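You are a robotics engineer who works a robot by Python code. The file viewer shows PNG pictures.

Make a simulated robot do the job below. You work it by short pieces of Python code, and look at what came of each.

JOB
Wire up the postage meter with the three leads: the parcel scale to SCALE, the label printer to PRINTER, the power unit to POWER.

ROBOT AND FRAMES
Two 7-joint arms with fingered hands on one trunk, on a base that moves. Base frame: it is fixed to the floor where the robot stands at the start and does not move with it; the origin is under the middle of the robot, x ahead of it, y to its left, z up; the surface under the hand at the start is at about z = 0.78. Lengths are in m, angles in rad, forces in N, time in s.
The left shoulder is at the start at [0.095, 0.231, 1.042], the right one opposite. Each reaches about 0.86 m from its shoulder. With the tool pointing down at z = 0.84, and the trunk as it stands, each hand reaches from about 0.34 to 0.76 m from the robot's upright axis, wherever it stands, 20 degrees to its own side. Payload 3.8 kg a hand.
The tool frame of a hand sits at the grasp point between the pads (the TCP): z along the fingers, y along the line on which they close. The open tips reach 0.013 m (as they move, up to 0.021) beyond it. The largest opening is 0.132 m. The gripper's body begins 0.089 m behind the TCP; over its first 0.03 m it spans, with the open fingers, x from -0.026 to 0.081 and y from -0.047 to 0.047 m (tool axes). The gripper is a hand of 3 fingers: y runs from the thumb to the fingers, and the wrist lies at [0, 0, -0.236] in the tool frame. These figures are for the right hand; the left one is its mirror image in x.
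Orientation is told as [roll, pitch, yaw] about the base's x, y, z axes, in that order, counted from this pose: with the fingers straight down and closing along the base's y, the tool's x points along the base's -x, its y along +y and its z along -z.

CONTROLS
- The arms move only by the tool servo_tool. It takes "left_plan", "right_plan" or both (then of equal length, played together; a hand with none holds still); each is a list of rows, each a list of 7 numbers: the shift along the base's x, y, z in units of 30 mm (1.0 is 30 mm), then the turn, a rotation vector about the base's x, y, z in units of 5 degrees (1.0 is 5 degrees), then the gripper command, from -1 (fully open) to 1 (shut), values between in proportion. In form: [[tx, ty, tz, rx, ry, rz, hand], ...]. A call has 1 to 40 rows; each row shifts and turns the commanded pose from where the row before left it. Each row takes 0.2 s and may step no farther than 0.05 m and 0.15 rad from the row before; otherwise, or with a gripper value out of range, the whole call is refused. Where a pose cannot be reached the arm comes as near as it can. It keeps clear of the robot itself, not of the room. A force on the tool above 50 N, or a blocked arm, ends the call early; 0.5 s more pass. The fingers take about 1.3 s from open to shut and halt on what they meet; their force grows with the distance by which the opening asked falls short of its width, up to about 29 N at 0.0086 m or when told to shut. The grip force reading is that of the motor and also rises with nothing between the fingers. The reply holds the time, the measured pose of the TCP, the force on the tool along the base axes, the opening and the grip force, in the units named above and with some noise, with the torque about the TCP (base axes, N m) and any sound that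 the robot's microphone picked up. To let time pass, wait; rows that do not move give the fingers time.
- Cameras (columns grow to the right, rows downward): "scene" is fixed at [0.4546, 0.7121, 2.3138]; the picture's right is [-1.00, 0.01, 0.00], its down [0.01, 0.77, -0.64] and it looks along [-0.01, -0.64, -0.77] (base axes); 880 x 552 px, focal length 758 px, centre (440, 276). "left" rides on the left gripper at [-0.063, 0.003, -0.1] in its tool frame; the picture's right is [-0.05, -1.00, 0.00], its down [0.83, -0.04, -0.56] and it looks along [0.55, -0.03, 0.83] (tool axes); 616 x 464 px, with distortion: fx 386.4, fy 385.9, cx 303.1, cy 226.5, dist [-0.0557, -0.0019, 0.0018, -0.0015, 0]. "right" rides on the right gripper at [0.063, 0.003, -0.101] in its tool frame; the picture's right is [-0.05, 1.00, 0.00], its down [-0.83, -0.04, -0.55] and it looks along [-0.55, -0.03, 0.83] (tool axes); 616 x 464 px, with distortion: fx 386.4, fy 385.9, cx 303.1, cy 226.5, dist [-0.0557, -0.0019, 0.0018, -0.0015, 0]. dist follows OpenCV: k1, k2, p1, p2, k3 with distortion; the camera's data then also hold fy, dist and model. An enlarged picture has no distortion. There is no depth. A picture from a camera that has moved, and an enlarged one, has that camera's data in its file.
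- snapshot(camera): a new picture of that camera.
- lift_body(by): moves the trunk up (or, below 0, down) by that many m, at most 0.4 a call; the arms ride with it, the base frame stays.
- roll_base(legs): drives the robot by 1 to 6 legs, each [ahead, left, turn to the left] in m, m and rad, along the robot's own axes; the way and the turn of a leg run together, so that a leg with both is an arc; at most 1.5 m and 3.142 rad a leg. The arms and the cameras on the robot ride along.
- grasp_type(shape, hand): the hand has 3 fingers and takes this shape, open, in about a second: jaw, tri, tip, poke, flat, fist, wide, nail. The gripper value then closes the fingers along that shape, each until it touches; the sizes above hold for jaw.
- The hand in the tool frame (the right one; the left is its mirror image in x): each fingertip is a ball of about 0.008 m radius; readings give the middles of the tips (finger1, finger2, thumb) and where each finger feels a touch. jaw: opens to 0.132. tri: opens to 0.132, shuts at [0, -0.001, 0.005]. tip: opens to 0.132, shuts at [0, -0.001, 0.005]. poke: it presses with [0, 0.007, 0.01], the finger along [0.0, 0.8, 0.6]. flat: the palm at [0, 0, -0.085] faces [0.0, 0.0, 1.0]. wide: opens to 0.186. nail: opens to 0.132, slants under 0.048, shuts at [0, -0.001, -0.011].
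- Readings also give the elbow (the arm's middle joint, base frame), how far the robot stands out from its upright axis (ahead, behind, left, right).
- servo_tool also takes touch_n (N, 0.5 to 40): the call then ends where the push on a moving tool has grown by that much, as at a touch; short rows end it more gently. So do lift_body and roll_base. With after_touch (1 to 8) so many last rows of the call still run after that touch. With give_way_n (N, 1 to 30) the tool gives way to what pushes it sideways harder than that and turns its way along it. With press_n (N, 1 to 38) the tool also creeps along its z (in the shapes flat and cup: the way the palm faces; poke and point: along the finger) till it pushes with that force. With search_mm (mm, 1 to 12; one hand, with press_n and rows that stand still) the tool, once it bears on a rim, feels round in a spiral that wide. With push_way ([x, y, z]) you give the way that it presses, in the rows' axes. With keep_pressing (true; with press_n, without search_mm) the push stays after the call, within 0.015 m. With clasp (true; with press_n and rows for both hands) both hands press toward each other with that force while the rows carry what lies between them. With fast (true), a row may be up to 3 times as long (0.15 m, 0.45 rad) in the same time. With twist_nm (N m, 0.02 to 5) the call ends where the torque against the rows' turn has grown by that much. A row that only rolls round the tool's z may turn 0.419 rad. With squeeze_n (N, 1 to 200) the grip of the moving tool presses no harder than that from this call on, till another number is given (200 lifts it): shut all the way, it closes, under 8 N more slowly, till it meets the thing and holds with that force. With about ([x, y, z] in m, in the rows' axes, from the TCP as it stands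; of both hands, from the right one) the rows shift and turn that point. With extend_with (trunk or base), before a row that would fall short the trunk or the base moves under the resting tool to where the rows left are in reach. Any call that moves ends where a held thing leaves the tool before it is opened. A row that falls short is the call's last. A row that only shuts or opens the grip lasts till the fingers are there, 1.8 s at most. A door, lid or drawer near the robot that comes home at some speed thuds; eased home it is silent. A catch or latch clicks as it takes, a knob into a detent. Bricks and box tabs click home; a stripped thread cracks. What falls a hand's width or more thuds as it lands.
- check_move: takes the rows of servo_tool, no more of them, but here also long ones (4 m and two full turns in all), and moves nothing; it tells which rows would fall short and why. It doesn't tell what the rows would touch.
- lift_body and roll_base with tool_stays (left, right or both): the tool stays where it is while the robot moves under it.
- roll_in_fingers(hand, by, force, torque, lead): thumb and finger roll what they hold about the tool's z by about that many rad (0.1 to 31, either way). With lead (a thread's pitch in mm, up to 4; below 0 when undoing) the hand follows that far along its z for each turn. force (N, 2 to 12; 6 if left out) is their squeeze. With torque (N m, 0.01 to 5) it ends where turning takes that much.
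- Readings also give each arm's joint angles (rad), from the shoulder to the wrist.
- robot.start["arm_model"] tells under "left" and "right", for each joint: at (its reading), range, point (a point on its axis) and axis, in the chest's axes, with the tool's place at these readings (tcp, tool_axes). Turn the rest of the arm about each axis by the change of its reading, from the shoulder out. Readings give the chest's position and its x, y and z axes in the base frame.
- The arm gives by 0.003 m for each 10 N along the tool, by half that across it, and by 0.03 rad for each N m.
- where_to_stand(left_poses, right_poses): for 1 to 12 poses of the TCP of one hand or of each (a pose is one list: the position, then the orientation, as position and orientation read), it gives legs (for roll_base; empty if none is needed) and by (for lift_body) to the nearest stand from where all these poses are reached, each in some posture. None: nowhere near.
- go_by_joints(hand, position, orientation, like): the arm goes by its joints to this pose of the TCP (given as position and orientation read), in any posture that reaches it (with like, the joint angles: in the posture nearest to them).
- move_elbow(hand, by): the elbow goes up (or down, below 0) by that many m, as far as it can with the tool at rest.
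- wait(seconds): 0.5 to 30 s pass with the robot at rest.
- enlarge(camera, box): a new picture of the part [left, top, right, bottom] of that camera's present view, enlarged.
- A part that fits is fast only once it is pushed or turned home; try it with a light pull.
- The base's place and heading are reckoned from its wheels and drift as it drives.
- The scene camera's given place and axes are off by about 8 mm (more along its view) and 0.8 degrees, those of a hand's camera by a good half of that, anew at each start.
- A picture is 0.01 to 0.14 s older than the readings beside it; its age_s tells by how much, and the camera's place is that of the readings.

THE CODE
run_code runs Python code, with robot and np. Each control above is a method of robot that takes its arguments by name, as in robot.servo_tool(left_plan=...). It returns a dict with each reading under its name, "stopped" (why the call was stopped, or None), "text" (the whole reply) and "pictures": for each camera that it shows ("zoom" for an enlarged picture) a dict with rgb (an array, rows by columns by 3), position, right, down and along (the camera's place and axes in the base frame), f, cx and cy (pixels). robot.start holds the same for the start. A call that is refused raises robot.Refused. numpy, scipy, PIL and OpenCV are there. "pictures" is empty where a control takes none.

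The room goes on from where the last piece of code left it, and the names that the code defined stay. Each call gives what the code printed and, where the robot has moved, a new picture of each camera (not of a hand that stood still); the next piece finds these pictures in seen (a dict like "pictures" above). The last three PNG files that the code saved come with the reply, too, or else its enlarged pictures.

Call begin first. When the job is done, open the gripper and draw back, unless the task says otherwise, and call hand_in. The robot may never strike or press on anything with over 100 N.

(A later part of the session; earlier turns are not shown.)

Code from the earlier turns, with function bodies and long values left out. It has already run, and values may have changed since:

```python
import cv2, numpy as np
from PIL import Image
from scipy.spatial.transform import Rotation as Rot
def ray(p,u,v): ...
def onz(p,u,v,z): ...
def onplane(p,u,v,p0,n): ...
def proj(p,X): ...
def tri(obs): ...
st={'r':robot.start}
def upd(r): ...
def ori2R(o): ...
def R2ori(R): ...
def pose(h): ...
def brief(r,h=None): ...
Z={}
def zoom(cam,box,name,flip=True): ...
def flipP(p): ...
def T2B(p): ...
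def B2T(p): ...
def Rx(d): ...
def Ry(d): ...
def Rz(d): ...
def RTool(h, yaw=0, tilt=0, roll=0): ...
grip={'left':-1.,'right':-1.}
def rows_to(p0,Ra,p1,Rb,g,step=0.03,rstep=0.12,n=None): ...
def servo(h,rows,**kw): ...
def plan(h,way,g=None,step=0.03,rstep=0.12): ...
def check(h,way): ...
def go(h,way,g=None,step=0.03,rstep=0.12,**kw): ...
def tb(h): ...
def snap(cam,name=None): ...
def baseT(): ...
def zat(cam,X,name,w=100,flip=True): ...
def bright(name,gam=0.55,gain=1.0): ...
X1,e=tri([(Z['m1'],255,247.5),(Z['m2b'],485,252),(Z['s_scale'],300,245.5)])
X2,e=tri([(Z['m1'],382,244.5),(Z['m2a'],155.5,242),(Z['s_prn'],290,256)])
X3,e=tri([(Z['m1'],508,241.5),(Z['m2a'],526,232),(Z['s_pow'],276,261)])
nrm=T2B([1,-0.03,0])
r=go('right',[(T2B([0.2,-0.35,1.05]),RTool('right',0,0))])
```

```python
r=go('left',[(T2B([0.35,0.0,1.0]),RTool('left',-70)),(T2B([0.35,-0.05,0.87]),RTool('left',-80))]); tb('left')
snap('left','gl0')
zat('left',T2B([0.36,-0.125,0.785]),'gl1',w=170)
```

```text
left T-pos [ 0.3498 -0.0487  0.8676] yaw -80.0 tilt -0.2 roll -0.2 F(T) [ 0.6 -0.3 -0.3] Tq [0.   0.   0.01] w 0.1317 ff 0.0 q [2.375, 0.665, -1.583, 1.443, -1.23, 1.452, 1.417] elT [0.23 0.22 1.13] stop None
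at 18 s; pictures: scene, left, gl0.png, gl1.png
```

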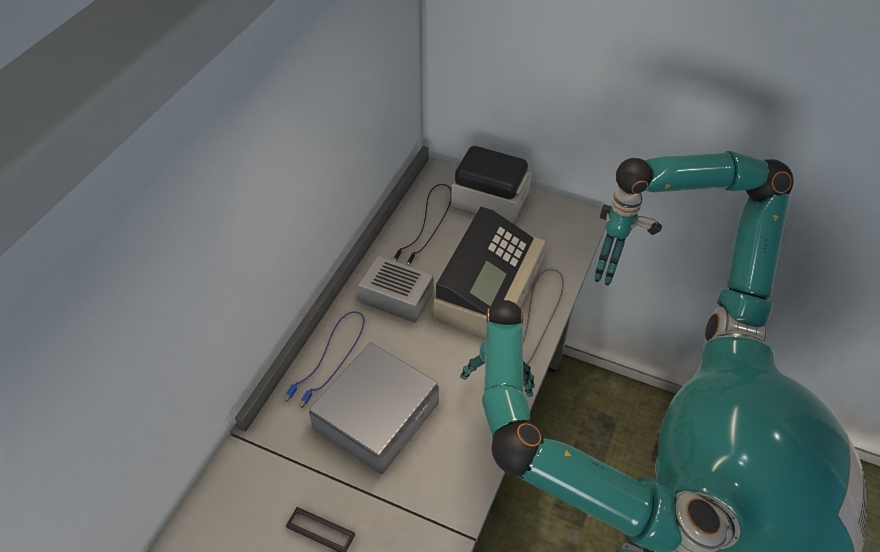

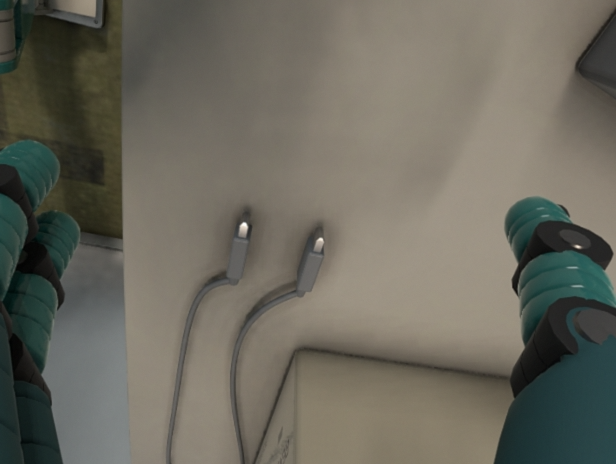

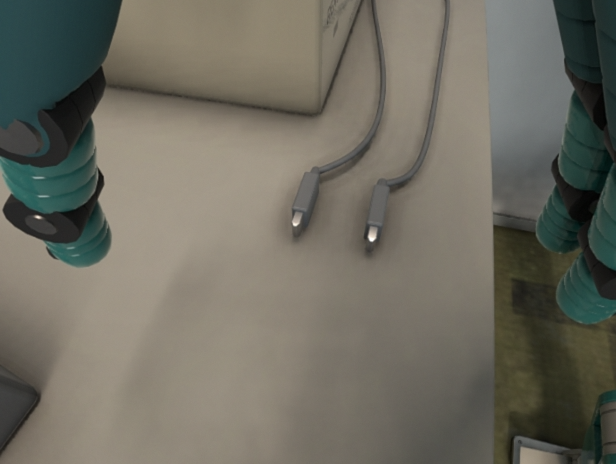

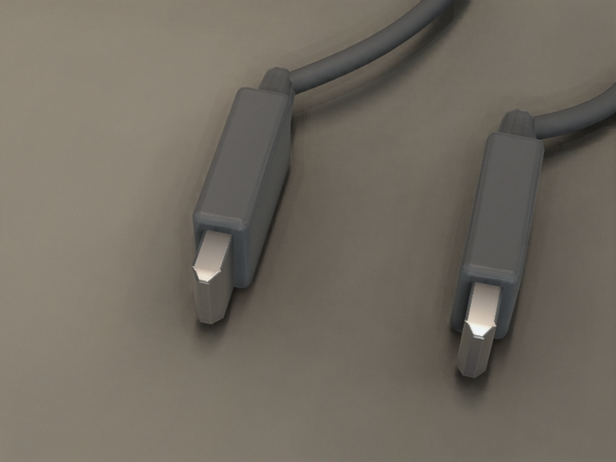

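```python
r=go('left',[(T2B([0.35,-0.02,1.0]),RTool('left',-60))]); 
check('left',[(T2B([0.50,-0.08,0.98]),RTool('left',-50,5))])
r=go('left',[(T2B([0.50,-0.08,0.98]),RTool('left',-50,5))]); tb('left')
snap('left','pw0')
zat('left',T2B([0.62,-0.21,0.81]),'pw1',w=200); bright('pw1',0.7)
```

```text
left hand would fall short: row 4 (row 4: the arm is stretched; short by 0.036 m and 0.035 rad; no clear posture reaches the last pose from here; it does with the base 0.1 m ahead and 0.0 to the left; it does with the tool turned by [-0.262, -0.454, 0.035] rad about the base axes; with extend_with the robot looks for a place from which the rows are in reach)
left fingertips at the last pose, as now bent (base frame): [[0.348, -0.288, 0.974], [0.355, -0.311, 0.976], [0.495, -0.259, 0.976]]
left T-pos [ 0.4654 -0.0662  0.9852] yaw -52.1 tilt 3.8 roll 0.2 F(T) [-0.3 -0.1 -0.2] Tq [ 0.01 -0.   -0.02] w 0.1317 ff 0.1 q [2.506, 0.227, -1.595, 0.248, -1.155, 1.759, 1.239] elT [0.2  0.08 1.14] stop None
at 21 s; pictures: scene, left, pw0.png, pw1.png
```

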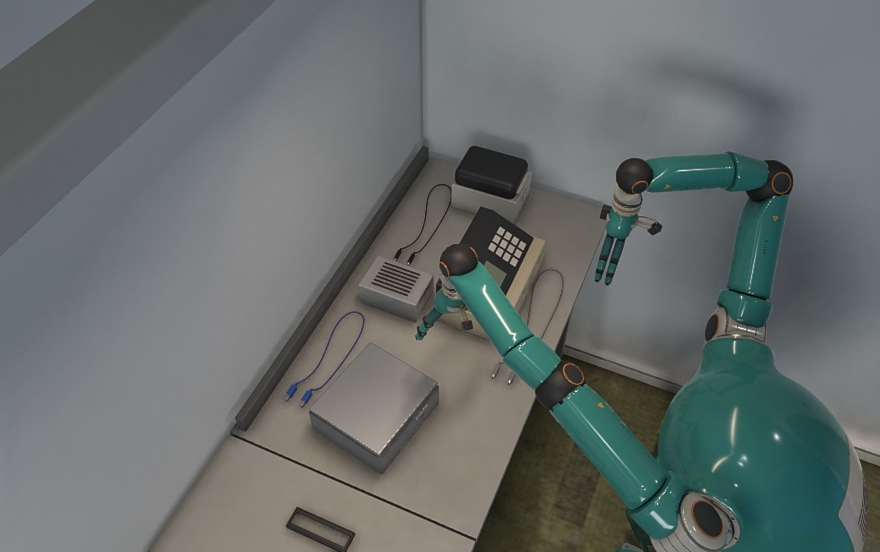

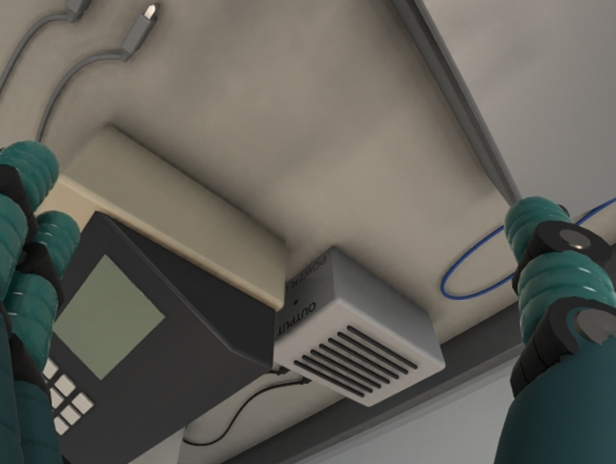

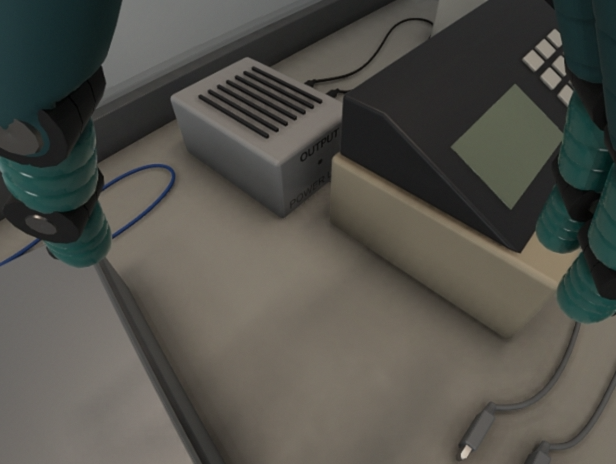

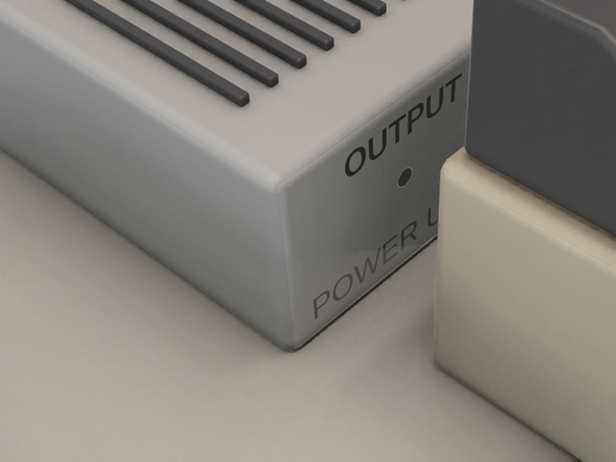

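```python
P=Z['pw1']
a=onz(P,290,352,0.78); b=onz(P,437,238,0.78); c=onz(P,0,151,0.78); print('pw FL',B2T(a),'front',B2T(b),'side',B2T(c))
m=onz(P,436,368,0.78); m2=onz(Z['pw0'],508,339,0.78); print('meter BL',B2T(m),'FL',B2T(m2))
d=(b-a)/np.linalg.norm(b-a); n=np.array([-d[1],d[0],0]); print('dir',B2T(d))
print('sock',B2T(onplane(P,405,177,a,n)),'top',B2T(onplane(P,278,186,a,n)))
d2=(m2-m)/np.linalg.norm(m2-m); n2=np.array([-d2[1],d2[0],0])
print('meter top beige',B2T(onplane(P,442,166,m,n2)),'black back top',B2T(onplane(Z['pw0'],344,96,m,n2)),B2T(onplane(Z['pw0'],384,110,m,n2)))
print('pw BL',B2T(onz(Z['pw0'],187,154,0.78)))
print(tri([(Z['pw0'],508,339),(Z['gl0'],320,114)]))
r=go('left',[(T2B([0.33,0.05,1.05]),RTool('left',-40,0))]); tb('left')
```

```text
pw FL [ 0.6081 -0.1856  0.78  ] front [ 0.6051 -0.2597  0.78  ] side [ 0.763 -0.186  0.78 ]
meter BL [ 0.5668 -0.2122  0.78  ] FL [ 0.3771 -0.2129  0.78  ]
dir [-0.0397 -0.9992  0.    ]
sock [ 0.6059 -0.2415  0.8206] top [ 0.608  -0.1869  0.8523]
meter top beige [ 0.5689 -0.2122  0.8653] black back top [ 0.5612 -0.2122  0.9261] [ 0.5279 -0.2124  0.9295]
pw BL [ 0.7622 -0.1844  0.78  ]
(array([ 0.2592, -0.3449,  0.7892]), [0.0007145541821420926, 0.000714554182142095])
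left T-pos [0.3301 0.0481 1.0497] yaw -40.0 tilt -0.1 roll -0.1 F(T) [-0.2 -0.8  0.3] Tq [ 0.02 -0.    0.02] w 0.1317 ff 0.1 q [2.667, 0.948, -1.56, 1.45, -1.004, 1.74, 1.96] elT [0.17 0.29 1.22] stop None
at 23 s; pictures: scene, left
```

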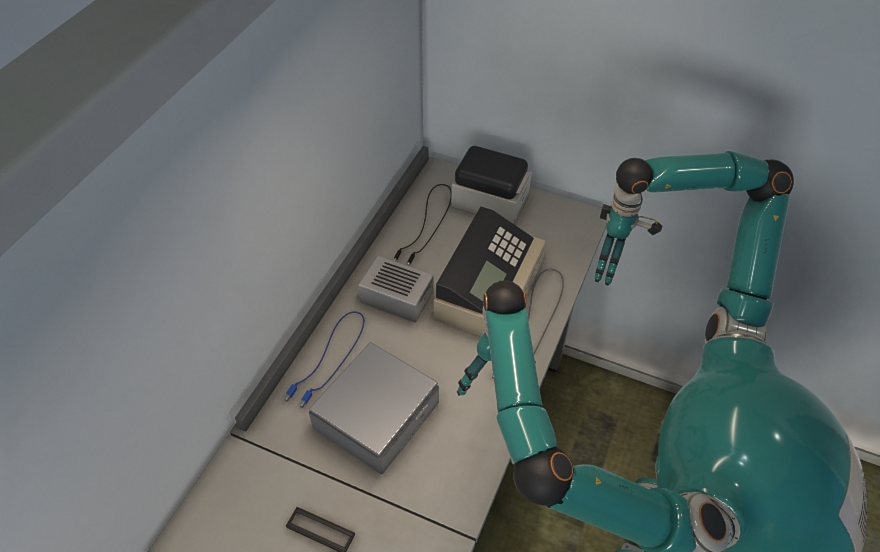

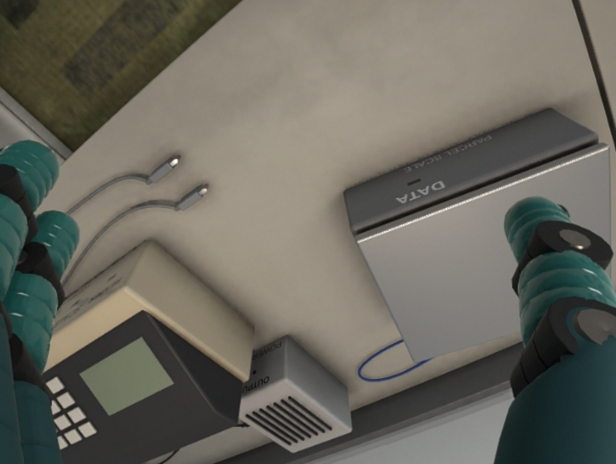

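```python
AM=robot.start['arm_model']
def chest(r=None):
    r=r or st['r']; return np.array(r['chest position']),np.array(r['chest axes']).T
def fk(h,q,ch=None,full=False):
    m=AM[h]; Rm=np.eye(3); t=np.zeros(3); pts=[];axs=[]
    for i in range(7):
        ax=np.array(m['axis'][i]);ax/=np.linalg.norm(ax); p=np.array(m['point'][i])
        pts.append(Rm@p+t); axs.append(Rm@ax)
        Ri=Rot.from_rotvec(ax*(q[i]-m['at'][i])).as_matrix()
        t=t+Rm@(p-Ri@p); Rm=Rm@Ri
    pc,Rc=ch or chest()
    P=pc+Rc@(Rm@np.array(m['tcp'])+t); R=Rc@Rm@np.array(m['tool_axes']).T
    if full: return P,R,[pc+Rc@x for x in pts],[Rc@x for x in axs]
    return P,R
for h in ['left','right']:
    P,R=fk(h,st['r'][h+'_joint angles']); p,R2=pose(h); print(h,P-p,np.degrees(Rot.from_matrix(R@R2.T).as_rotvec()))
r=upd(robot.grasp_type(shape='tip',hand='right')); print(r['right_fingertips'],r['right_gripper_width'])
for g in [0,0.5,0.7,0.85]:
    r=servo('right',[[0,0,0,0,0,0,g]]); print(g,r['right_fingertips'],r['right_gripper_width'],r['right_finger_force'])
snap('right','tipshape')
robot.enlarge(camera='scene',box=[540,170,700,310])
r=upd(robot.grasp_type(shape='nail',hand='right')); print(r['right_fingertips'],r['right_gripper_width'])
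for g in [0,0.5,0.7,0.85]:
    r=servo('right',[[0,0,0,0,0,0,g]]); print(g,r['right_fingertips'],r['right_gripper_width'],r['right_finger_force'])
snap('right','nailshape')
zat('scene',pose('right')[0]+[0,0,0.05],'nailscene',w=160)
```

```text
left [ 0.0005 -0.0011  0.0009] [-0.1191 -0.1622  0.194 ]
right [-0.0015 -0.0015  0.0001] [ 0.0972  0.0178 -0.0484]
[[0.0125, 0.0737, 0.0051], [-0.0116, 0.0745, 0.0042], [0.0005, -0.0751, 0.0045]] 0.1319
0 [[0.0117, 0.041, 0.005], [-0.0114, 0.0411, 0.005], [0.0006, -0.0418, 0.004]] 0.0659 0.0
0.5 [[0.0124, 0.0238, 0.0045], [-0.012, 0.0244, 0.005], [-0.0006, -0.0248, 0.0052]] 0.0324 0.2
0.7 [[0.0118, 0.0182, 0.0055], [-0.0121, 0.0178, 0.0055], [-0.0003, -0.0195, 0.0038]] 0.0185 0.2
0.85 [[0.0122, 0.0108, 0.0046], [-0.0127, 0.0109, 0.0041], [-0.0004, -0.0108, 0.0028]] 0.0099 0.1
[[0.0115, 0.0721, 0.0061], [-0.012, 0.0714, 0.0061], [0.0005, -0.0737, 0.0047]] 0.1228
0 [[0.0126, 0.0331, 0.0017], [-0.0119, 0.0327, 0.0012], [-0.0003, -0.0324, 0.0016]] 0.0662 0.0
0.5 [[0.0119, 0.0231, -0.0122], [-0.012, 0.0227, -0.0121], [-0.0001, -0.0232, -0.0124]] 0.033 0.0
0.7 [[0.0118, 0.0166, -0.0101], [-0.0118, 0.017, -0.0096], [0.0, -0.0189, -0.011]] 0.0185 0.0
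0.85 [[0.0124, 0.0116, -0.0107], [-0.0121, 0.0113, -0.01], [0.0002, -0.0138, -0.0129]] 0.0103 0.0
at 36 s; pictures: scene, right, tipshape.png, nailshape.png, nailscene.png
```

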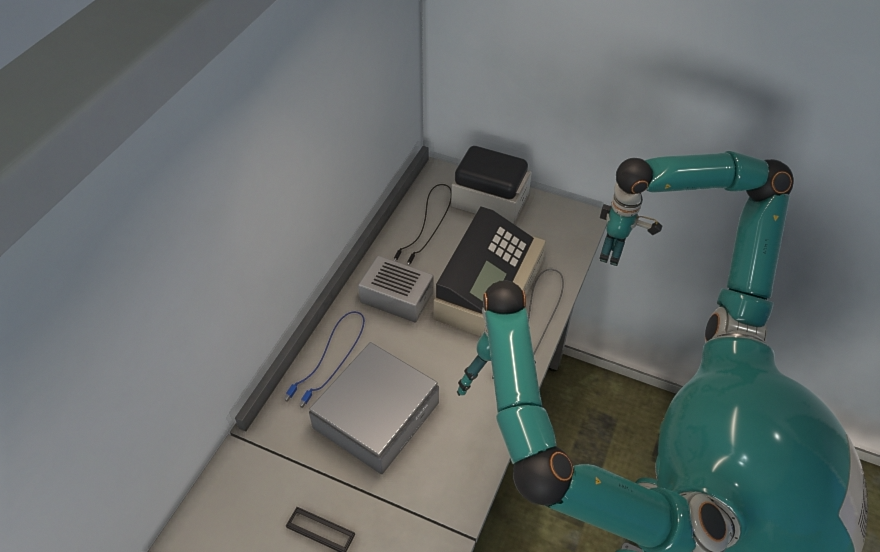

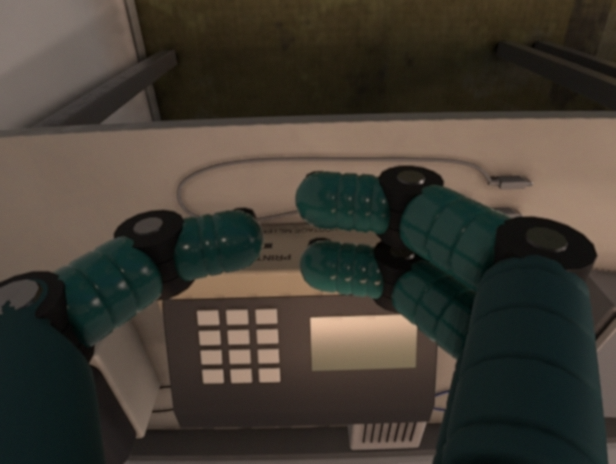

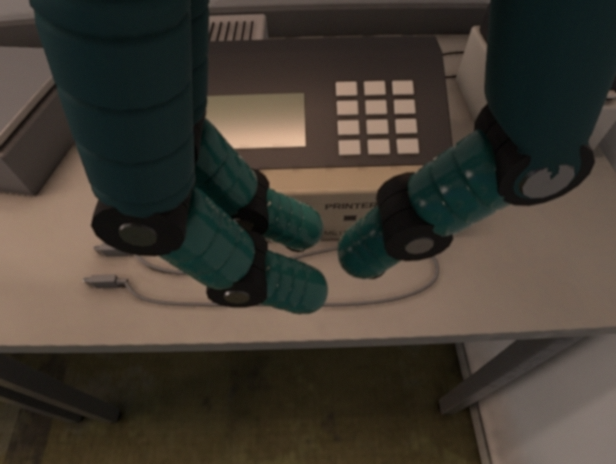

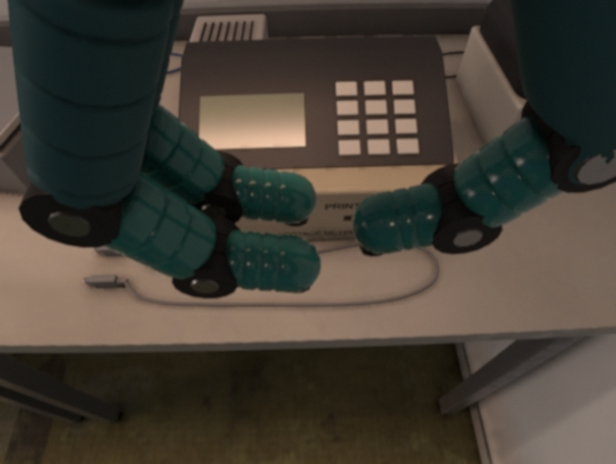

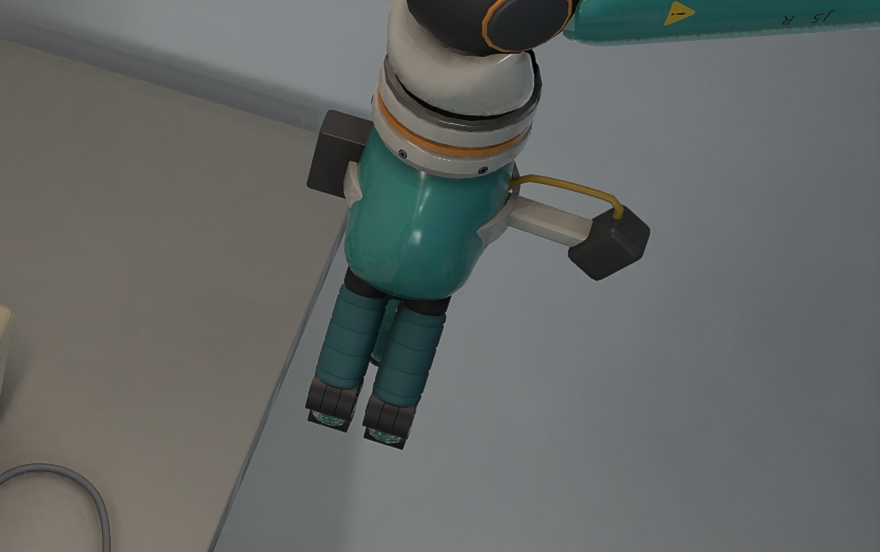

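```python
r=go('left',[(T2B([0.34,-0.05,0.95]),RTool('left',-20)),(T2B([0.335,-0.115,0.86]),RTool('left',-5))]); tb('left')
zat('left',T2B([0.355,-0.13,0.785]),'gl2',w=200)
zoom('right',[230,160,350,280],'nailz')
```

```text
left T-pos [ 0.3347 -0.1128  0.8599] yaw -4.8 tilt -0.1 roll 0.1 F(T) [0.2 0.1 0. ] Tq [0.   0.02 0.01] w 0.1317 ff 0.0 q [2.489, 0.482, -1.737, 1.323, -1.089, 1.335, 2.74] elT [0.22 0.16 1.15] stop None
at 39 s; pictures: scene, left, gl2.png, nailz.png
```

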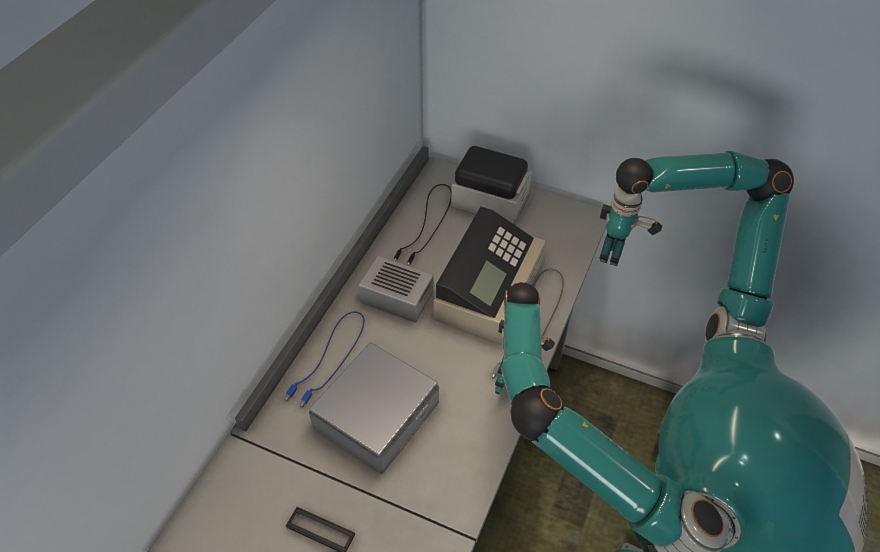

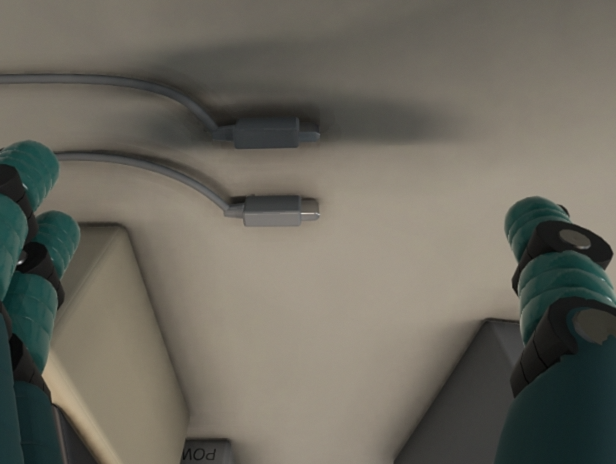

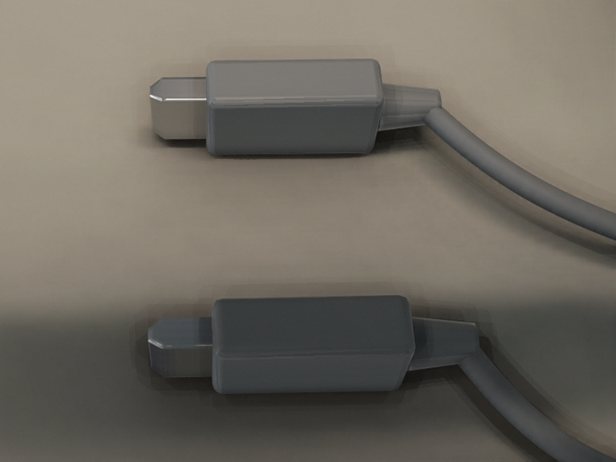

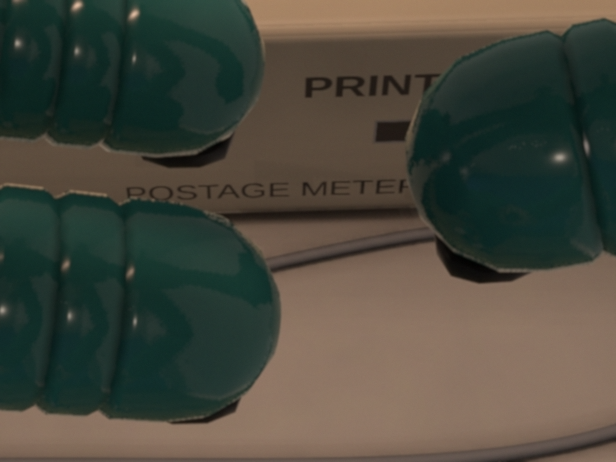

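```python
A=Z['gl1'];B=Z['gl2']
for n,a,b in [('ff',(195,213),(208,61)),('fn',(248,221),(208,104)),('rf',(240,87),(379,60)),('rn',(290,92),(383,102)),('bfn',(248,288),(209,155)),('tipn',(220,273),(162,99)),('tipf',(193,268),(162,79)),('tip',(204,280),(151,92)),('boot',(278,68),(438,95)),
              ('2ff',(463,266),(214,298)),('2fn',(520,273),(215,353)),('2rf',(489,132),(407,296)),('2rn',(543,139),(414,350)),('2bfn',(507,338),(215,393)),('2tip',(480,336),(148,336))]:
    X,e=tri([(A,*a),(B,*b)]); print(n,(B2T(X)*1000).round(1),np.round(e[0]*1000,2))
```

```text
ff [ 376.6 -114.3  800.4] 1.45
fn [ 368.1 -114.   801.1] 1.33
rf [ 376.3 -142.2  799.4] 1.61
rn [ 367.7 -141.8  800.6] 1.44
bfn [ 368.5 -114.2  783.2] 1.61
tipn [ 371.  -106.4  797.5] 1.81
tipf [ 375.2 -106.6  797.2] 1.69
tip [ 372.9 -104.8  797. ] 1.57
boot [ 372.1 -152.1  794.8] 1.61
2ff [ 335.3 -113.4  800.8] 1.68
2fn [ 326.9 -113.3  801.8] 1.61
2rf [ 335.1 -141.3  799.9] 1.64
2rn [ 326.7 -141.   800.8] 1.74
2bfn [ 326.6 -113.3  784.6] 1.94
2tip [ 331.1 -103.8  797.7] 1.76
at 39 s; pictures: none, as the robot has not moved
```

```python
import os,glob
r=go('left',[(T2B([0.33,0.0,1.0]),RTool('left',-30)),(T2B([0.33,0.15,1.05]),RTool('left',-40))])
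r=upd(robot.grasp_type(shape='jaw',hand='right')); grip['right']=-1
def rawzoom(cam,X,w=70,p=None):
    if p is None: p=robot.snapshot(camera=cam)['pictures'][cam]
    u,v=proj(p,X); H,W=p['rgb'].shape[:2]; h=w*H/W
    if not(w/2<u<W-w/2 and h/2<v<H-h/2): return None
    r=robot.enlarge(camera=cam,box=[round(u-w/2),round(v-h/2),round(u+w/2),round(v+h/2)])
    return r['pictures']['zoom']
def darkblob(p,X,size,tol=0.006):
    g=cv2.GaussianBlur(cv2.cvtColor(p['rgb'],cv2.COLOR_RGB2GRAY),(0,0),1.0).astype(float)
    c=proj(p,X); d=np.linalg.norm(np.array(X)-p['position']); s=p['f']/d
    x0,y0=int(c[0]),int(c[1]); k=int(0.009*s)
    sub=g[max(0,y0-k):y0+k,max(0,x0-k):x0+k]
    if sub.size==0: return None
    bg=np.percentile(sub,80); lo=np.percentile(sub,1.5)
    m=(g<(bg+lo)/2).astype(np.uint8)
    n,lab,stt,cen=cv2.connectedComponentsWithStats(m)
    best=None
    for i in range(1,n):
        ar=stt[i,4]/s**2
        if 0.25*size<ar<1.3*size and np.linalg.norm(cen[i]-c)/s<tol:
            ys,xs=np.nonzero(lab==i); hull=cv2.convexHull(np.c_[xs,ys]); ha=cv2.contourArea(hull)
            if stt[i,4]/max(ha,1)>0.9:
                M=cv2.moments(hull); best=np.array([M['m10']/M['m00'],M['m01']/M['m00']])
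    return best
SK={'reader':(T2B([0.383,-0.2577,0.8225]),70e-6),'scale':(T2B([0.3816,-0.3269,0.8225]),70e-6),'prn':(T2B([0.3801,-0.3961,0.8225]),112e-6),'pow':(T2B([0.3793,-0.4653,0.822]),34e-6)}
OBS={'right':[],'left':[]}
def collect(h):
    p=robot.snapshot(camera=h)['pictures'][h]; P,R=pose(h); got=[]
    for k,(X,sz) in SK.items():
        z=rawzoom(h,X,70,p)
        if z is None: continue
        c=darkblob(z,X,sz)
        if c is not None:
            OBS[h].append(dict(k=k,z={a:b for a,b in z.items() if a!='rgb'},uv=c,P=P,R=R,cam={a:b for a,b in p.items() if a!='rgb'})); got.append((k,(c-proj(z,X)).round(0)))
    print(got)
def ok(h,way):
    rows=plan(h,way,step=0.049,rstep=0.149)
    if len(rows)>40: rows=plan(h,way,step=0.1,rstep=0.3)
    r=robot.check_move(**{h+'_plan':[[float(x) for x in r] for r in rows]}); 
    good=r['text'].startswith('every row')
    if not good: print(r['text'].split('\n')[0])
    return good
def gock(h,way,**kw):
    if ok(h,way): return go(h,way,**kw)
    print('NOT MOVED'); return None
for pos,y,t,ro in [([0.24,-0.36,0.93],0,10,0),([0.28,-0.36,0.87],0,10,0),([0.27,-0.42,0.89],35,5,0),([0.29,-0.45,0.90],55,0,0),([0.27,-0.33,0.89],-25,5,0),([0.26,-0.36,0.9],0,15,25),([0.26,-0.36,0.9],10,10,-20),([0.27,-0.37,0.9],15,30,0),([0.22,-0.37,0.9],5,-10,0)]:
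    r=gock('right',[(T2B(pos),RTool('right',y,t,ro))])
    if r: robot.wait(seconds=0.5); upd(robot.wait(seconds=0.5)); tb('right'); collect('right')
```

```text
right T-pos [ 0.2389 -0.361   0.93  ] yaw -0.2 tilt 9.7 roll -0.2 F(T) [ 0.2  0.4 -1. ] Tq [-0.01 -0.02  0.  ] w 0.1315 ff 0.2 q [0.768, 2.19, -0.009, 2.173, -1.096, 1.297, 2.306] elT [-0.04 -0.53  1.19] stop None
[('reader', array([  7., -29.])), ('scale', array([  3., -28.])), ('prn', array([  1., -26.])), ('pow', array([ -4., -25.]))]
right T-pos [ 0.2802 -0.3616  0.8699] yaw 0.1 tilt 9.9 roll -0.1 F(T) [-0.  -0.2 -0.1] Tq [-0.01  0.    0.01] w 0.1315 ff 0.0 q [0.288, 2.286, 0.199, 2.077, -1.143, 1.035, 2.264] elT [ 0.   -0.51  1.2 ] stop None
[('scale', array([ -6., -20.])), ('prn', array([ -2., -19.])), ('pow', array([ -1., -18.]))]
right T-pos [ 0.2696 -0.4176  0.8909] yaw 34.8 tilt 5.0 roll 0.1 F(T) [-0.1  0.  -0.2] Tq [-0.03  0.01  0.02] w 0.1315 ff 0.0 q [0.466, 2.054, 0.138, 1.92, -1.136, 1.37, 1.471] elT [-0.02 -0.55  1.15] stop None
[('reader', array([-26.,  13.])), ('scale', array([-25.,  17.])), ('prn', array([-22.,  24.])), ('pow', array([-13.,  29.]))]
right T-pos [ 0.2891 -0.4512  0.9002] yaw 55.1 tilt 0.3 roll 0.2 F(T) [ 0.7 -0.  -0.4] Tq [-0.    0.01  0.01] w 0.1315 ff 0.0 q [0.202, 2.206, 0.26, 1.71, -1.012, 1.365, 0.939] elT [ 0.   -0.53  1.18] stop None
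[('reader', array([-42.,  29.])), ('scale', array([-47.,  36.])), ('prn', array([-53.,  48.])), ('pow', array([-49.,  60.]))]
right T-pos [ 0.2697 -0.33    0.89  ] yaw -25.1 tilt 5.1 roll -0.4 F(T) [ 0.8 -1.4  0.2] Tq [0.03 0.01 0.  ] w 0.1315 ff 0.1 q [0.188, 2.426, 0.339, 2.03, -0.991, 1.112, 2.712] elT [ 0.02 -0.48  1.23] stop None
[('scale', array([-18., -34.])), ('prn', array([-21., -30.])), ('pow', array([-27., -27.]))]
right T-pos [ 0.2613 -0.3595  0.9016] yaw 0.3 tilt 15.2 roll 24.8 F(T) [ 0.   1.1 -0.1] Tq [-0.03  0.03  0.  ] w 0.1315 ff 0.1 q [0.433, 1.506, 0.52, 2.053, -1.258, 1.515, 2.138] elT [-0.04 -0.59  0.99] stop None
[('reader', array([  2., -21.])), ('scale', array([  6., -23.])), ('prn', array([ 15., -25.])), ('pow', array([ 50., -31.]))]
right T-pos [ 0.2603 -0.3593  0.9005] yaw 9.7 tilt 9.7 roll -19.6 F(T) [-0.4  0.  -0.6] Tq [-0.    0.01  0.  ] w 0.1315 ff 0.1 q [0.25, 2.403, 0.38, 2.213, -1.332, 1.243, 2.433] elT [ 0.01 -0.48  1.23] stop None
[('reader', array([ 3., 20.])), ('scale', array([ 9., 20.])), ('prn', array([ 4., 17.])), ('pow', array([-5., 13.]))]
right T-pos [ 0.2696 -0.3719  0.898 ] yaw 14.7 tilt 29.9 roll -0.1 F(T) [-0.1 -0.6  0.2] Tq [-0.02 -0.02  0.02] w 0.1315 ff 0.1 q [0.435, 1.456, 0.572, 2.321, -1.662, 1.562, 2.115] elT [-0.04 -0.59  0.98] stop None
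[('reader', array([ 5., -2.])), ('scale', array([ 3., -3.])), ('prn', array([ 4., -3.])), ('pow', array([ 4., -3.]))]
right T-pos [ 0.2197 -0.3703  0.9005] yaw 5.4 tilt -9.5 roll 0.1 F(T) [-0.4  0.4 -0.5] Tq [-0.02  0.    0.  ] w 0.1315 ff 0.0 q [0.253, 2.313, 0.271, 1.965, -0.881, 1.395, 2.033] elT [ 0.   -0.5   1.21] stop None
[('reader', array([-12., -12.])), ('scale', array([-10., -13.])), ('prn', array([ -7., -12.])), ('pow', array([ -6., -13.]))]
at 67 s; pictures: scene, right, left, 152_zoom.png, 153_zoom.png, 154_zoom.png
```

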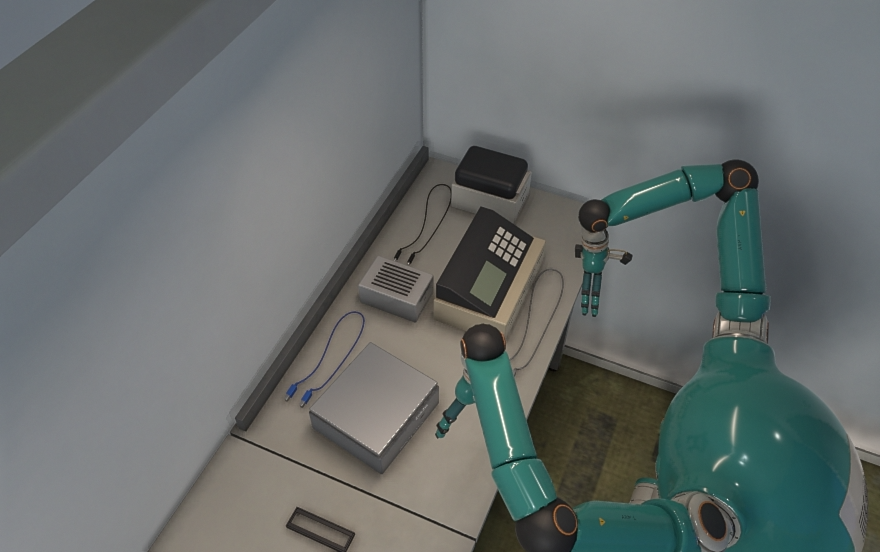

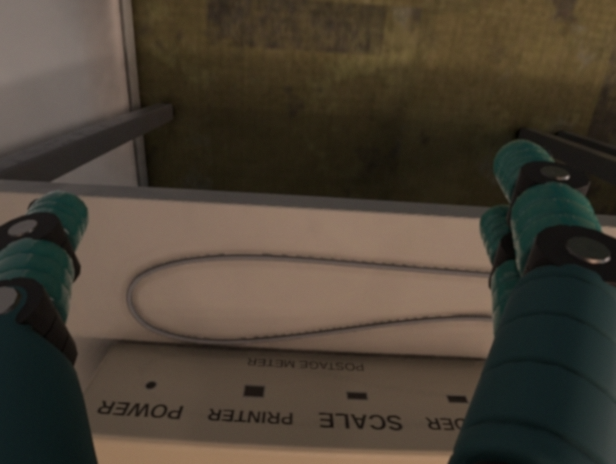

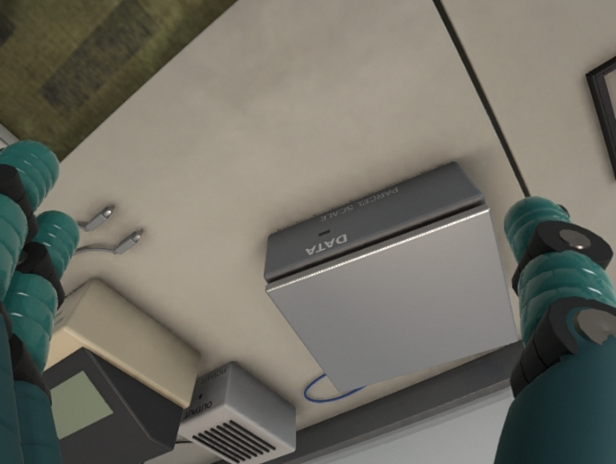

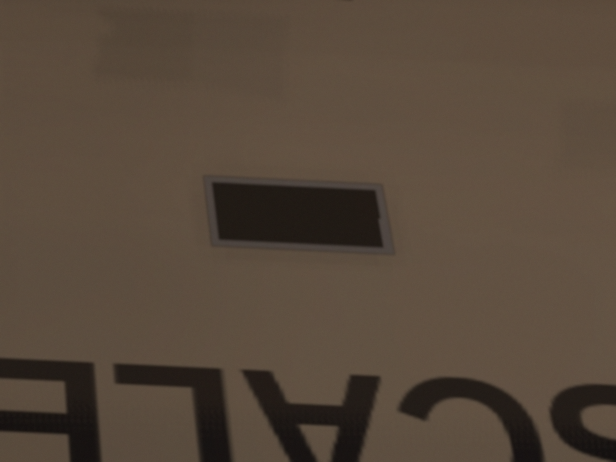

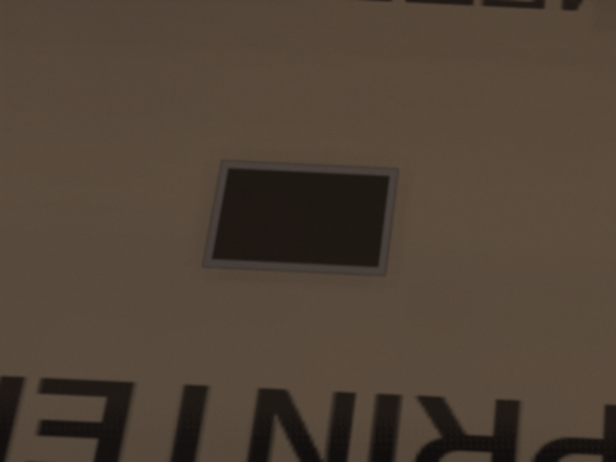

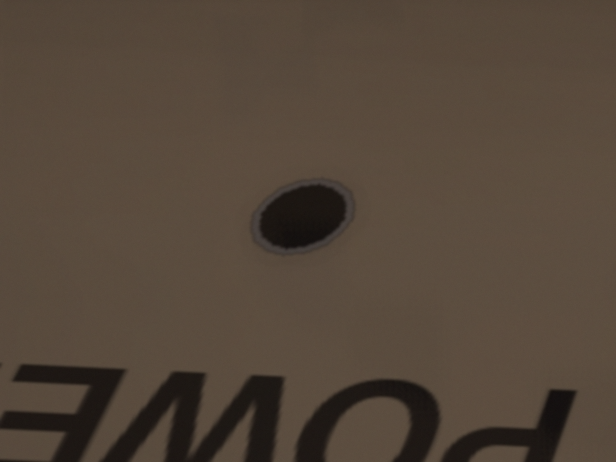

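```python
from scipy.optimize import least_squares
def camR(c): return np.array([c['right'],c['down'],c['along']]).T
def ortho(M):
    U,_,V=np.linalg.svd(M); return U@V
# nominal mount as given by the picture data
def mount(h):
    o=OBS[h]; ts=[x['R'].T@(x['cam']['position']-x['P']) for x in o]; Rs=[x['R'].T@camR(x['cam']) for x in o]
    return np.mean(ts,0),np.std(ts,0),ortho(np.mean(Rs,0)),np.std(Rs,0).max()
print(mount('right'))
def corr(p,cam,d):
    # d: shift (camera axes) and turn (camera axes); cam: unflipped full picture taken at the same pose
    C=ortho(camR(cam)); q=dict(p); q['position']=np.array(p['position'])+C@d[:3]
    W=C@Rot.from_rotvec(d[3:]).as_matrix()@C.T
    for k in ['right','down','along']: q[k]=W@np.array(p[k])
    return q
def fit(h,fixed=None):
    keys=sorted({o['k'] for o in OBS[h]})
    def res(x):
        out=[]
        for o in OBS[h]:
            X=x[6+3*keys.index(o['k']):][:3] if fixed is None else fixed[o['k']]
            z=corr(o['z'],o['cam'],x[:6]); dist=np.linalg.norm(X-z['position'])
            out+=list((proj(z,X)-o['uv'])*dist/z['f']*1000)
        return np.r_[out,x[:3]/0.004*0.3,x[3:6]/0.008*0.3]
    x0=np.r_[np.zeros(6),np.concatenate([SK[k][0] for k in keys])] if fixed is None else np.zeros(6)
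    s=least_squares(res,x0,x_scale=0.001)
    print('rms0',np.sqrt(np.mean(res(x0)[:-6]**2)),'rms',np.sqrt(np.mean(s.fun[:-6]**2)),'d',s.x[:3]*1000,np.degrees(s.x[3:6]))
    cov=np.linalg.inv(s.jac.T@s.jac)*np.mean(s.fun[:-6]**2); print('sd',np.sqrt(np.diag(cov))[:9]*1000)
    print(s.fun[:-6].reshape(-1,2).round(2).T)
    pts={k:s.x[6+3*i:9+3*i] for i,k in enumerate(keys)} if fixed is None else fixed
    for k in keys: print(k,B2T(pts[k]))
    return s.x[:6],pts
CAL={}
CAL['right'],pts=fit('right')
```

```text
(array([ 0.0639,  0.0029, -0.1008]), array([0.001 , 0.0009, 0.0008]), array([[-0.052 , -0.8304, -0.5547],
       [ 0.9986, -0.0435, -0.0284],
       [-0.0006, -0.5554,  0.8316]]), np.float64(0.0011967457327205057))
rms0 1.900044580274708 rms 0.7025226052814979 d [ 8.2015 -0.613  -1.1265] [-0.4821 -0.2599 -0.3058]
sd [1.4176 1.1372 0.8864 3.8465 5.0955 2.5507 0.5778 0.7536 0.9843]
[[ 0.04 -0.05  0.05  0.45  0.2  -0.04 -0.03  0.36  0.31  0.11  0.15  0.29  0.48  0.39  0.56  1.06  0.95  1.09 -0.38 -0.52 -0.54 -2.34 -0.27 -1.27
  -1.08 -0.79 -0.43 -0.29 -0.05  0.57  0.65  0.27  0.08  0.15]
 [ 1.62  1.25  1.11  1.05  0.7   0.59  0.54 -0.22 -0.15  0.    0.32 -1.25 -0.79 -0.38  0.17 -0.4  -0.51 -0.66 -1.23 -1.25 -1.29 -1.2   0.5  -0.01
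  -0.01  0.06  0.22  0.21  0.36  0.73  0.21 -0.02 -0.1  -0.15]]
pow [ 0.3804 -0.4588  0.8232]
prn [ 0.3815 -0.3892  0.823 ]
reader [ 0.3833 -0.2499  0.823 ]
scale [ 0.3822 -0.3195  0.8231]
at 67 s; pictures: none, as the robot has not moved
```

```python
ps=[];cs=[];os_=[];ca=[];qs=[]
for i in range(8):
    r=robot.snapshot(camera='right'); c=r['pictures']['right']; cs.append(c['position']); ca.append(c['along'])
    if i==0: print(r.keys())
    r=upd(robot.wait(seconds=0.5)); ps.append(r['right_position']); os_.append(r['right_orientation']); qs.append(fk('right',r['right_joint angles'])[0])
print(np.std(ps,0),np.std(os_,0),np.std(cs,0),np.std(ca,0),np.std(qs,0))
print(np.array(cs)); print(np.array(ps))
print([ (o['z']['position']-o['cam']['position']).round(4) for o in OBS['right'][:6]])
```

```text
dict_keys(['stopped', 'text', 'taken', 'pictures'])
[0. 0. 0.] [0. 0. 0.] [0. 0. 0.] [0. 0. 0.] [0. 0. 0.]
[[ 0.0036 -0.4099  1.0094]
 [ 0.0036 -0.4099  1.0094]
 [ 0.0036 -0.4099  1.0094]
 [ 0.0035 -0.4099  1.0094]
 [ 0.0036 -0.4099  1.0094]
 [ 0.0035 -0.4099  1.0094]
 [ 0.0036 -0.4099  1.0094]
 [ 0.0036 -0.4099  1.0094]]
[[ 0.0462 -0.4281  0.9005]
 [ 0.0462 -0.4281  0.9005]
 [ 0.0462 -0.4281  0.9005]
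 [ 0.0462 -0.4281  0.9005]
 [ 0.0462 -0.4281  0.9005]
 [ 0.0462 -0.4281  0.9005]
 [ 0.0462 -0.4281  0.9005]
 [ 0.0462 -0.4281  0.9005]]
[array([0., 0., 0.]), array([0., 0., 0.]), array([0., 0., 0.]), array([0., 0., 0.]), array([0., 0., 0.]), array([0., 0., 0.])]
at 71 s; pictures: scene
```

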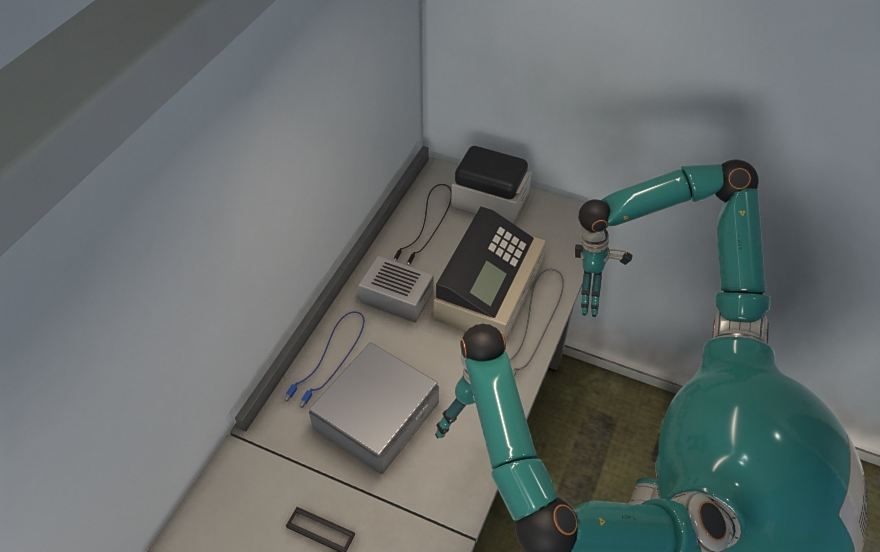

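```python
t0,_,Rm0,_=mount('right')
seenP=[]
for o in OBS['right']:
    key=tuple(o['P'])
    if key in seenP: continue
    seenP.append(key)
    print(((o['R'].T@(o['cam']['position']-o['P'])-t0)*1000).round(1),B2T((o['cam']['position']-o['P']-o['R']@t0)*1000).round(1),np.degrees(Rot.from_matrix(ortho(camR(o['cam']))@(o['R']@Rm0).T).as_rotvec()).round(2))
import copy
OBS['rt']=[]
for o in OBS['right']:
    n=copy.deepcopy(o); C=ortho(camR(o['cam'])); C2=o['R']@Rm0; W=C2@C.T
    for nm in ['z','cam']:
        n[nm]['position']=o['P']+o['R']@t0
        for k in ['right','down','along']: n[nm][k]=W@o[nm][k]
    OBS['rt'].append(n)
fit('rt')
```

```text
[ 1.8 -0.1  0.6] [-1.6 -0.1 -0.8] [-0.06  0.02 -0.  ]
[-0.4 -0.6  0.5] [ 0.4 -0.6 -0.4] [ 0.04 -0.01  0.12]
[ 0.2 -0.6 -0.2] [ 0.1 -0.6  0.2] [-0.04  0.02 -0.07]
[-0.3 -0.5 -0.7] [ 0.6 -0.   0.7] [-0.    0.08  0.08]
[-2.  -1.9  0.6] [ 1.  -2.6 -0.4] [0.03 0.07 0.01]
[-0.9  0.7 -0.7] [0.7 0.3 1.1] [0.04 0.08 0.06]
[1.3 0.9 0.5] [-1.2  0.5 -0.9] [-0.11 -0.12  0.03]
[ 0.1  1.1 -1.4] [-1.1  0.8  1.2] [-0.02 -0.1   0.01]
[-0.3  0.5  1.1] [ 0.1  0.5 -1.1] [ 0.07 -0.03 -0.14]
rms0 1.8143157839481059 rms 0.5616316364737327 d [7.2462 2.0723 1.0763] [-0.0389 -0.1554 -0.2442]
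sd [1.1431 0.9103 0.7111 3.1153 4.1496 2.0591 0.4625 0.6021 0.7924]
[[-0.76 -0.24 -0.23  0.07  0.34  0.15  0.25 -0.82 -0.92 -1.02 -0.99  0.33 -0.03  0.03  0.36 -0.46 -0.31 -0.06 -0.12  0.06  0.09 -1.66  0.36 -0.27
  -0.32 -0.15  0.52  0.76  0.82  1.28  0.56  0.79  0.67  0.89]
 [-0.18 -0.28 -0.32 -0.36  0.31  0.34  0.41  0.04 -0.08 -0.16 -0.11 -0.2  -0.11 -0.02  0.34  0.35  0.35  0.4  -0.34 -0.57 -0.66 -0.55 -0.82 -0.88
  -0.71 -0.49  0.87  0.62  0.73  1.02  0.64  0.36  0.09 -0.14]]
pow [ 0.3804 -0.458   0.8236]
prn [ 0.3818 -0.3893  0.8232]
reader [ 0.3833 -0.2518  0.8235]
scale [ 0.383  -0.3201  0.8229]
at 71 s; pictures: none, as the robot has not moved
```

```python
MNT={'right':(t0,Rm0)}
def avgpose(h,cam,P,R):
    t,Rm=MNT[h]; C=ortho(camR(cam)); C2=R@Rm
    Cm=Rot.from_rotvec(Rot.from_matrix(C2@C.T).as_rotvec()/2).as_matrix()@C
    return (np.array(cam['position'])+P+R@t)/2,Cm,C
def mkavg(h):
    OBS['av']=[]
    for o in OBS[h]:
        n=copy.deepcopy(o); pos,Cm,C=avgpose(h,o['cam'],o['P'],o['R']); W=Cm@C.T
        for nm in ['z','cam']:
            n[nm]['position']=pos
            for k in ['right','down','along']: n[nm][k]=W@o[nm][k]
        OBS['av'].append(n)
mkavg('right'); CAL['right'],ptsR=fit('av')
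for k in SK: SK[k]=(ptsR[k],SK[k][1])
r=go('right',[(T2B([0.1,-0.42,1.05]),RTool('right',0,0))]); tb('right')
for pos,y,t,ro in [([0.29,-0.1,1.0],-40,0,0),([0.29,-0.2,0.93],-50,5,0),([0.29,-0.24,0.88],-55,10,0),([0.29,-0.25,0.9],-20,10,-15),([0.27,-0.27,0.9],-10,20,-25),([0.3,-0.22,0.87],-70,35,0),([0.26,-0.25,0.92],-35,25,10)]:
    r=gock('left',[(T2B(pos),RTool('left',y,t,ro))])
    if r: upd(robot.wait(seconds=0.5)); tb('left'); collect('left')
```

```text
rms0 1.8033976077775795 rms 0.5035368371457146 d [ 7.695   0.7363 -0.025 ] [-0.2603 -0.2017 -0.2761]
sd [1.0205 0.8156 0.6364 2.7751 3.6863 1.8373 0.4144 0.54   0.708 ]
[[-0.36 -0.15 -0.09  0.25  0.27  0.06  0.11 -0.23 -0.31 -0.46 -0.42  0.31  0.22  0.21  0.46  0.3   0.32  0.52 -0.25 -0.23 -0.22 -2.    0.05 -0.77
  -0.7  -0.47  0.05  0.23  0.38  0.93  0.6   0.53  0.37  0.51]
 [ 0.72  0.49  0.4   0.35  0.5   0.46  0.48 -0.09 -0.11 -0.08  0.11 -0.72 -0.45 -0.2   0.26 -0.03 -0.08 -0.13 -0.79 -0.91 -0.97 -0.87 -0.16 -0.45
  -0.36 -0.21  0.55  0.42  0.55  0.87  0.42  0.17 -0.   -0.14]]
pow [ 0.3804 -0.4584  0.8234]
prn [ 0.3816 -0.3892  0.8231]
reader [ 0.3833 -0.2508  0.8233]
scale [ 0.3826 -0.3198  0.823 ]
right T-pos [ 0.1012 -0.4182  1.0501] yaw 0.1 tilt -0.1 roll 0.3 F(T) [-0.7  0.6 -0.7] Tq [ 0.02  0.03 -0.04] w 0.1315 ff 0.0 q [-1.166, 1.67, 2.403, 2.072, -0.909, 2.012, 2.285] elT [-0.11 -0.57  1.14] stop None
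left T-pos [ 0.2873 -0.0992  1.0039] yaw -40.3 tilt -0.1 roll -0.2 F(T) [ 0.9 -0.3 -0.1] Tq [-0.01 -0.    0.01] w 0.1317 ff 0.0 q [2.663, 0.597, -1.548, 1.379, -0.986, 1.595, 2.189] elT [0.19 0.18 1.21] stop None
[('reader', array([-51.,   2.]))]
left T-pos [ 0.2927 -0.2006  0.9284] yaw -49.8 tilt 4.8 roll -0.3 F(T) [0.  0.9 0. ] Tq [ 0.03 -0.03  0.02] w 0.1317 ff 0.0 q [2.574, 0.326, -1.559, 1.204, -1.112, 1.429, 2.086] elT [0.2  0.1  1.17] stop None
[('reader', array([-24.,  -8.])), ('scale', array([-49.,  14.]))]
left T-pos [ 0.29   -0.2389  0.8787] yaw -54.9 tilt 10.0 roll 0.1 F(T) [-0.5 -0.1  0.7] Tq [-0.01 -0.    0.01] w 0.1317 ff 0.0 q [2.527, 0.253, -1.607, 1.225, -1.19, 1.251, 2.068] elT [0.2  0.08 1.15] stop None
[('reader', array([-24.,   1.])), ('scale', array([-62.,  31.]))]
left T-pos [ 0.2889 -0.2521  0.8998] yaw -20.2 tilt 10.4 roll -15.0 F(T) [ 0.5  0.2 -0.2] Tq [-0.02  0.04 -0.02] w 0.1317 ff 0.0 q [2.541, 0.342, -1.609, 1.312, -1.133, 1.094, 2.641] elT [0.21 0.11 1.16] stop None
[('reader', array([-18.,  15.])), ('scale', array([-61.,  20.]))]
left T-pos [ 0.2706 -0.2683  0.8991] yaw -9.9 tilt 19.7 roll -24.5 F(T) [0.5 1.  0. ] Tq [ 0.03  0.   -0.01] w 0.1317 ff 0.1 q [2.82, 0.354, -1.948, 1.606, -1.112, 0.552, 2.997] elT [0.16 0.1  1.23] stop None
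[('reader', array([-1., 19.])), ('scale', array([-50.,  12.]))]
left T-pos [ 0.2987 -0.2194  0.8721] yaw -70.0 tilt 35.4 roll -0.5 F(T) [-0.4  0.8 -1. ] Tq [-0.01  0.03  0.01] w 0.1317 ff 0.0 q [2.611, 0.557, -1.885, 1.73, -1.358, 0.506, 2.04] elT [0.21 0.17 1.19] stop None
[('reader', array([-14., -46.])), ('scale', array([-46., -15.])), ('prn', array([-51.,  -5.])), ('pow', array([-49.,  -3.]))]
left T-pos [ 0.2613 -0.2511  0.9196] yaw -35.1 tilt 24.7 roll 10.3 F(T) [ 0.1  0.  -0.1] Tq [ 0.02  0.01 -0.03] w 0.1317 ff 0.0 q [2.754, 0.208, -1.663, 1.461, -1.412, 1.234, 2.817] elT [0.16 0.06 1.21] stop None
[('reader', array([-32., -19.])), ('scale', array([-64.,  -1.]))]
at 88 s; pictures: scene, right, left, 227_zoom.png, 228_zoom.png, 229_zoom.png
```

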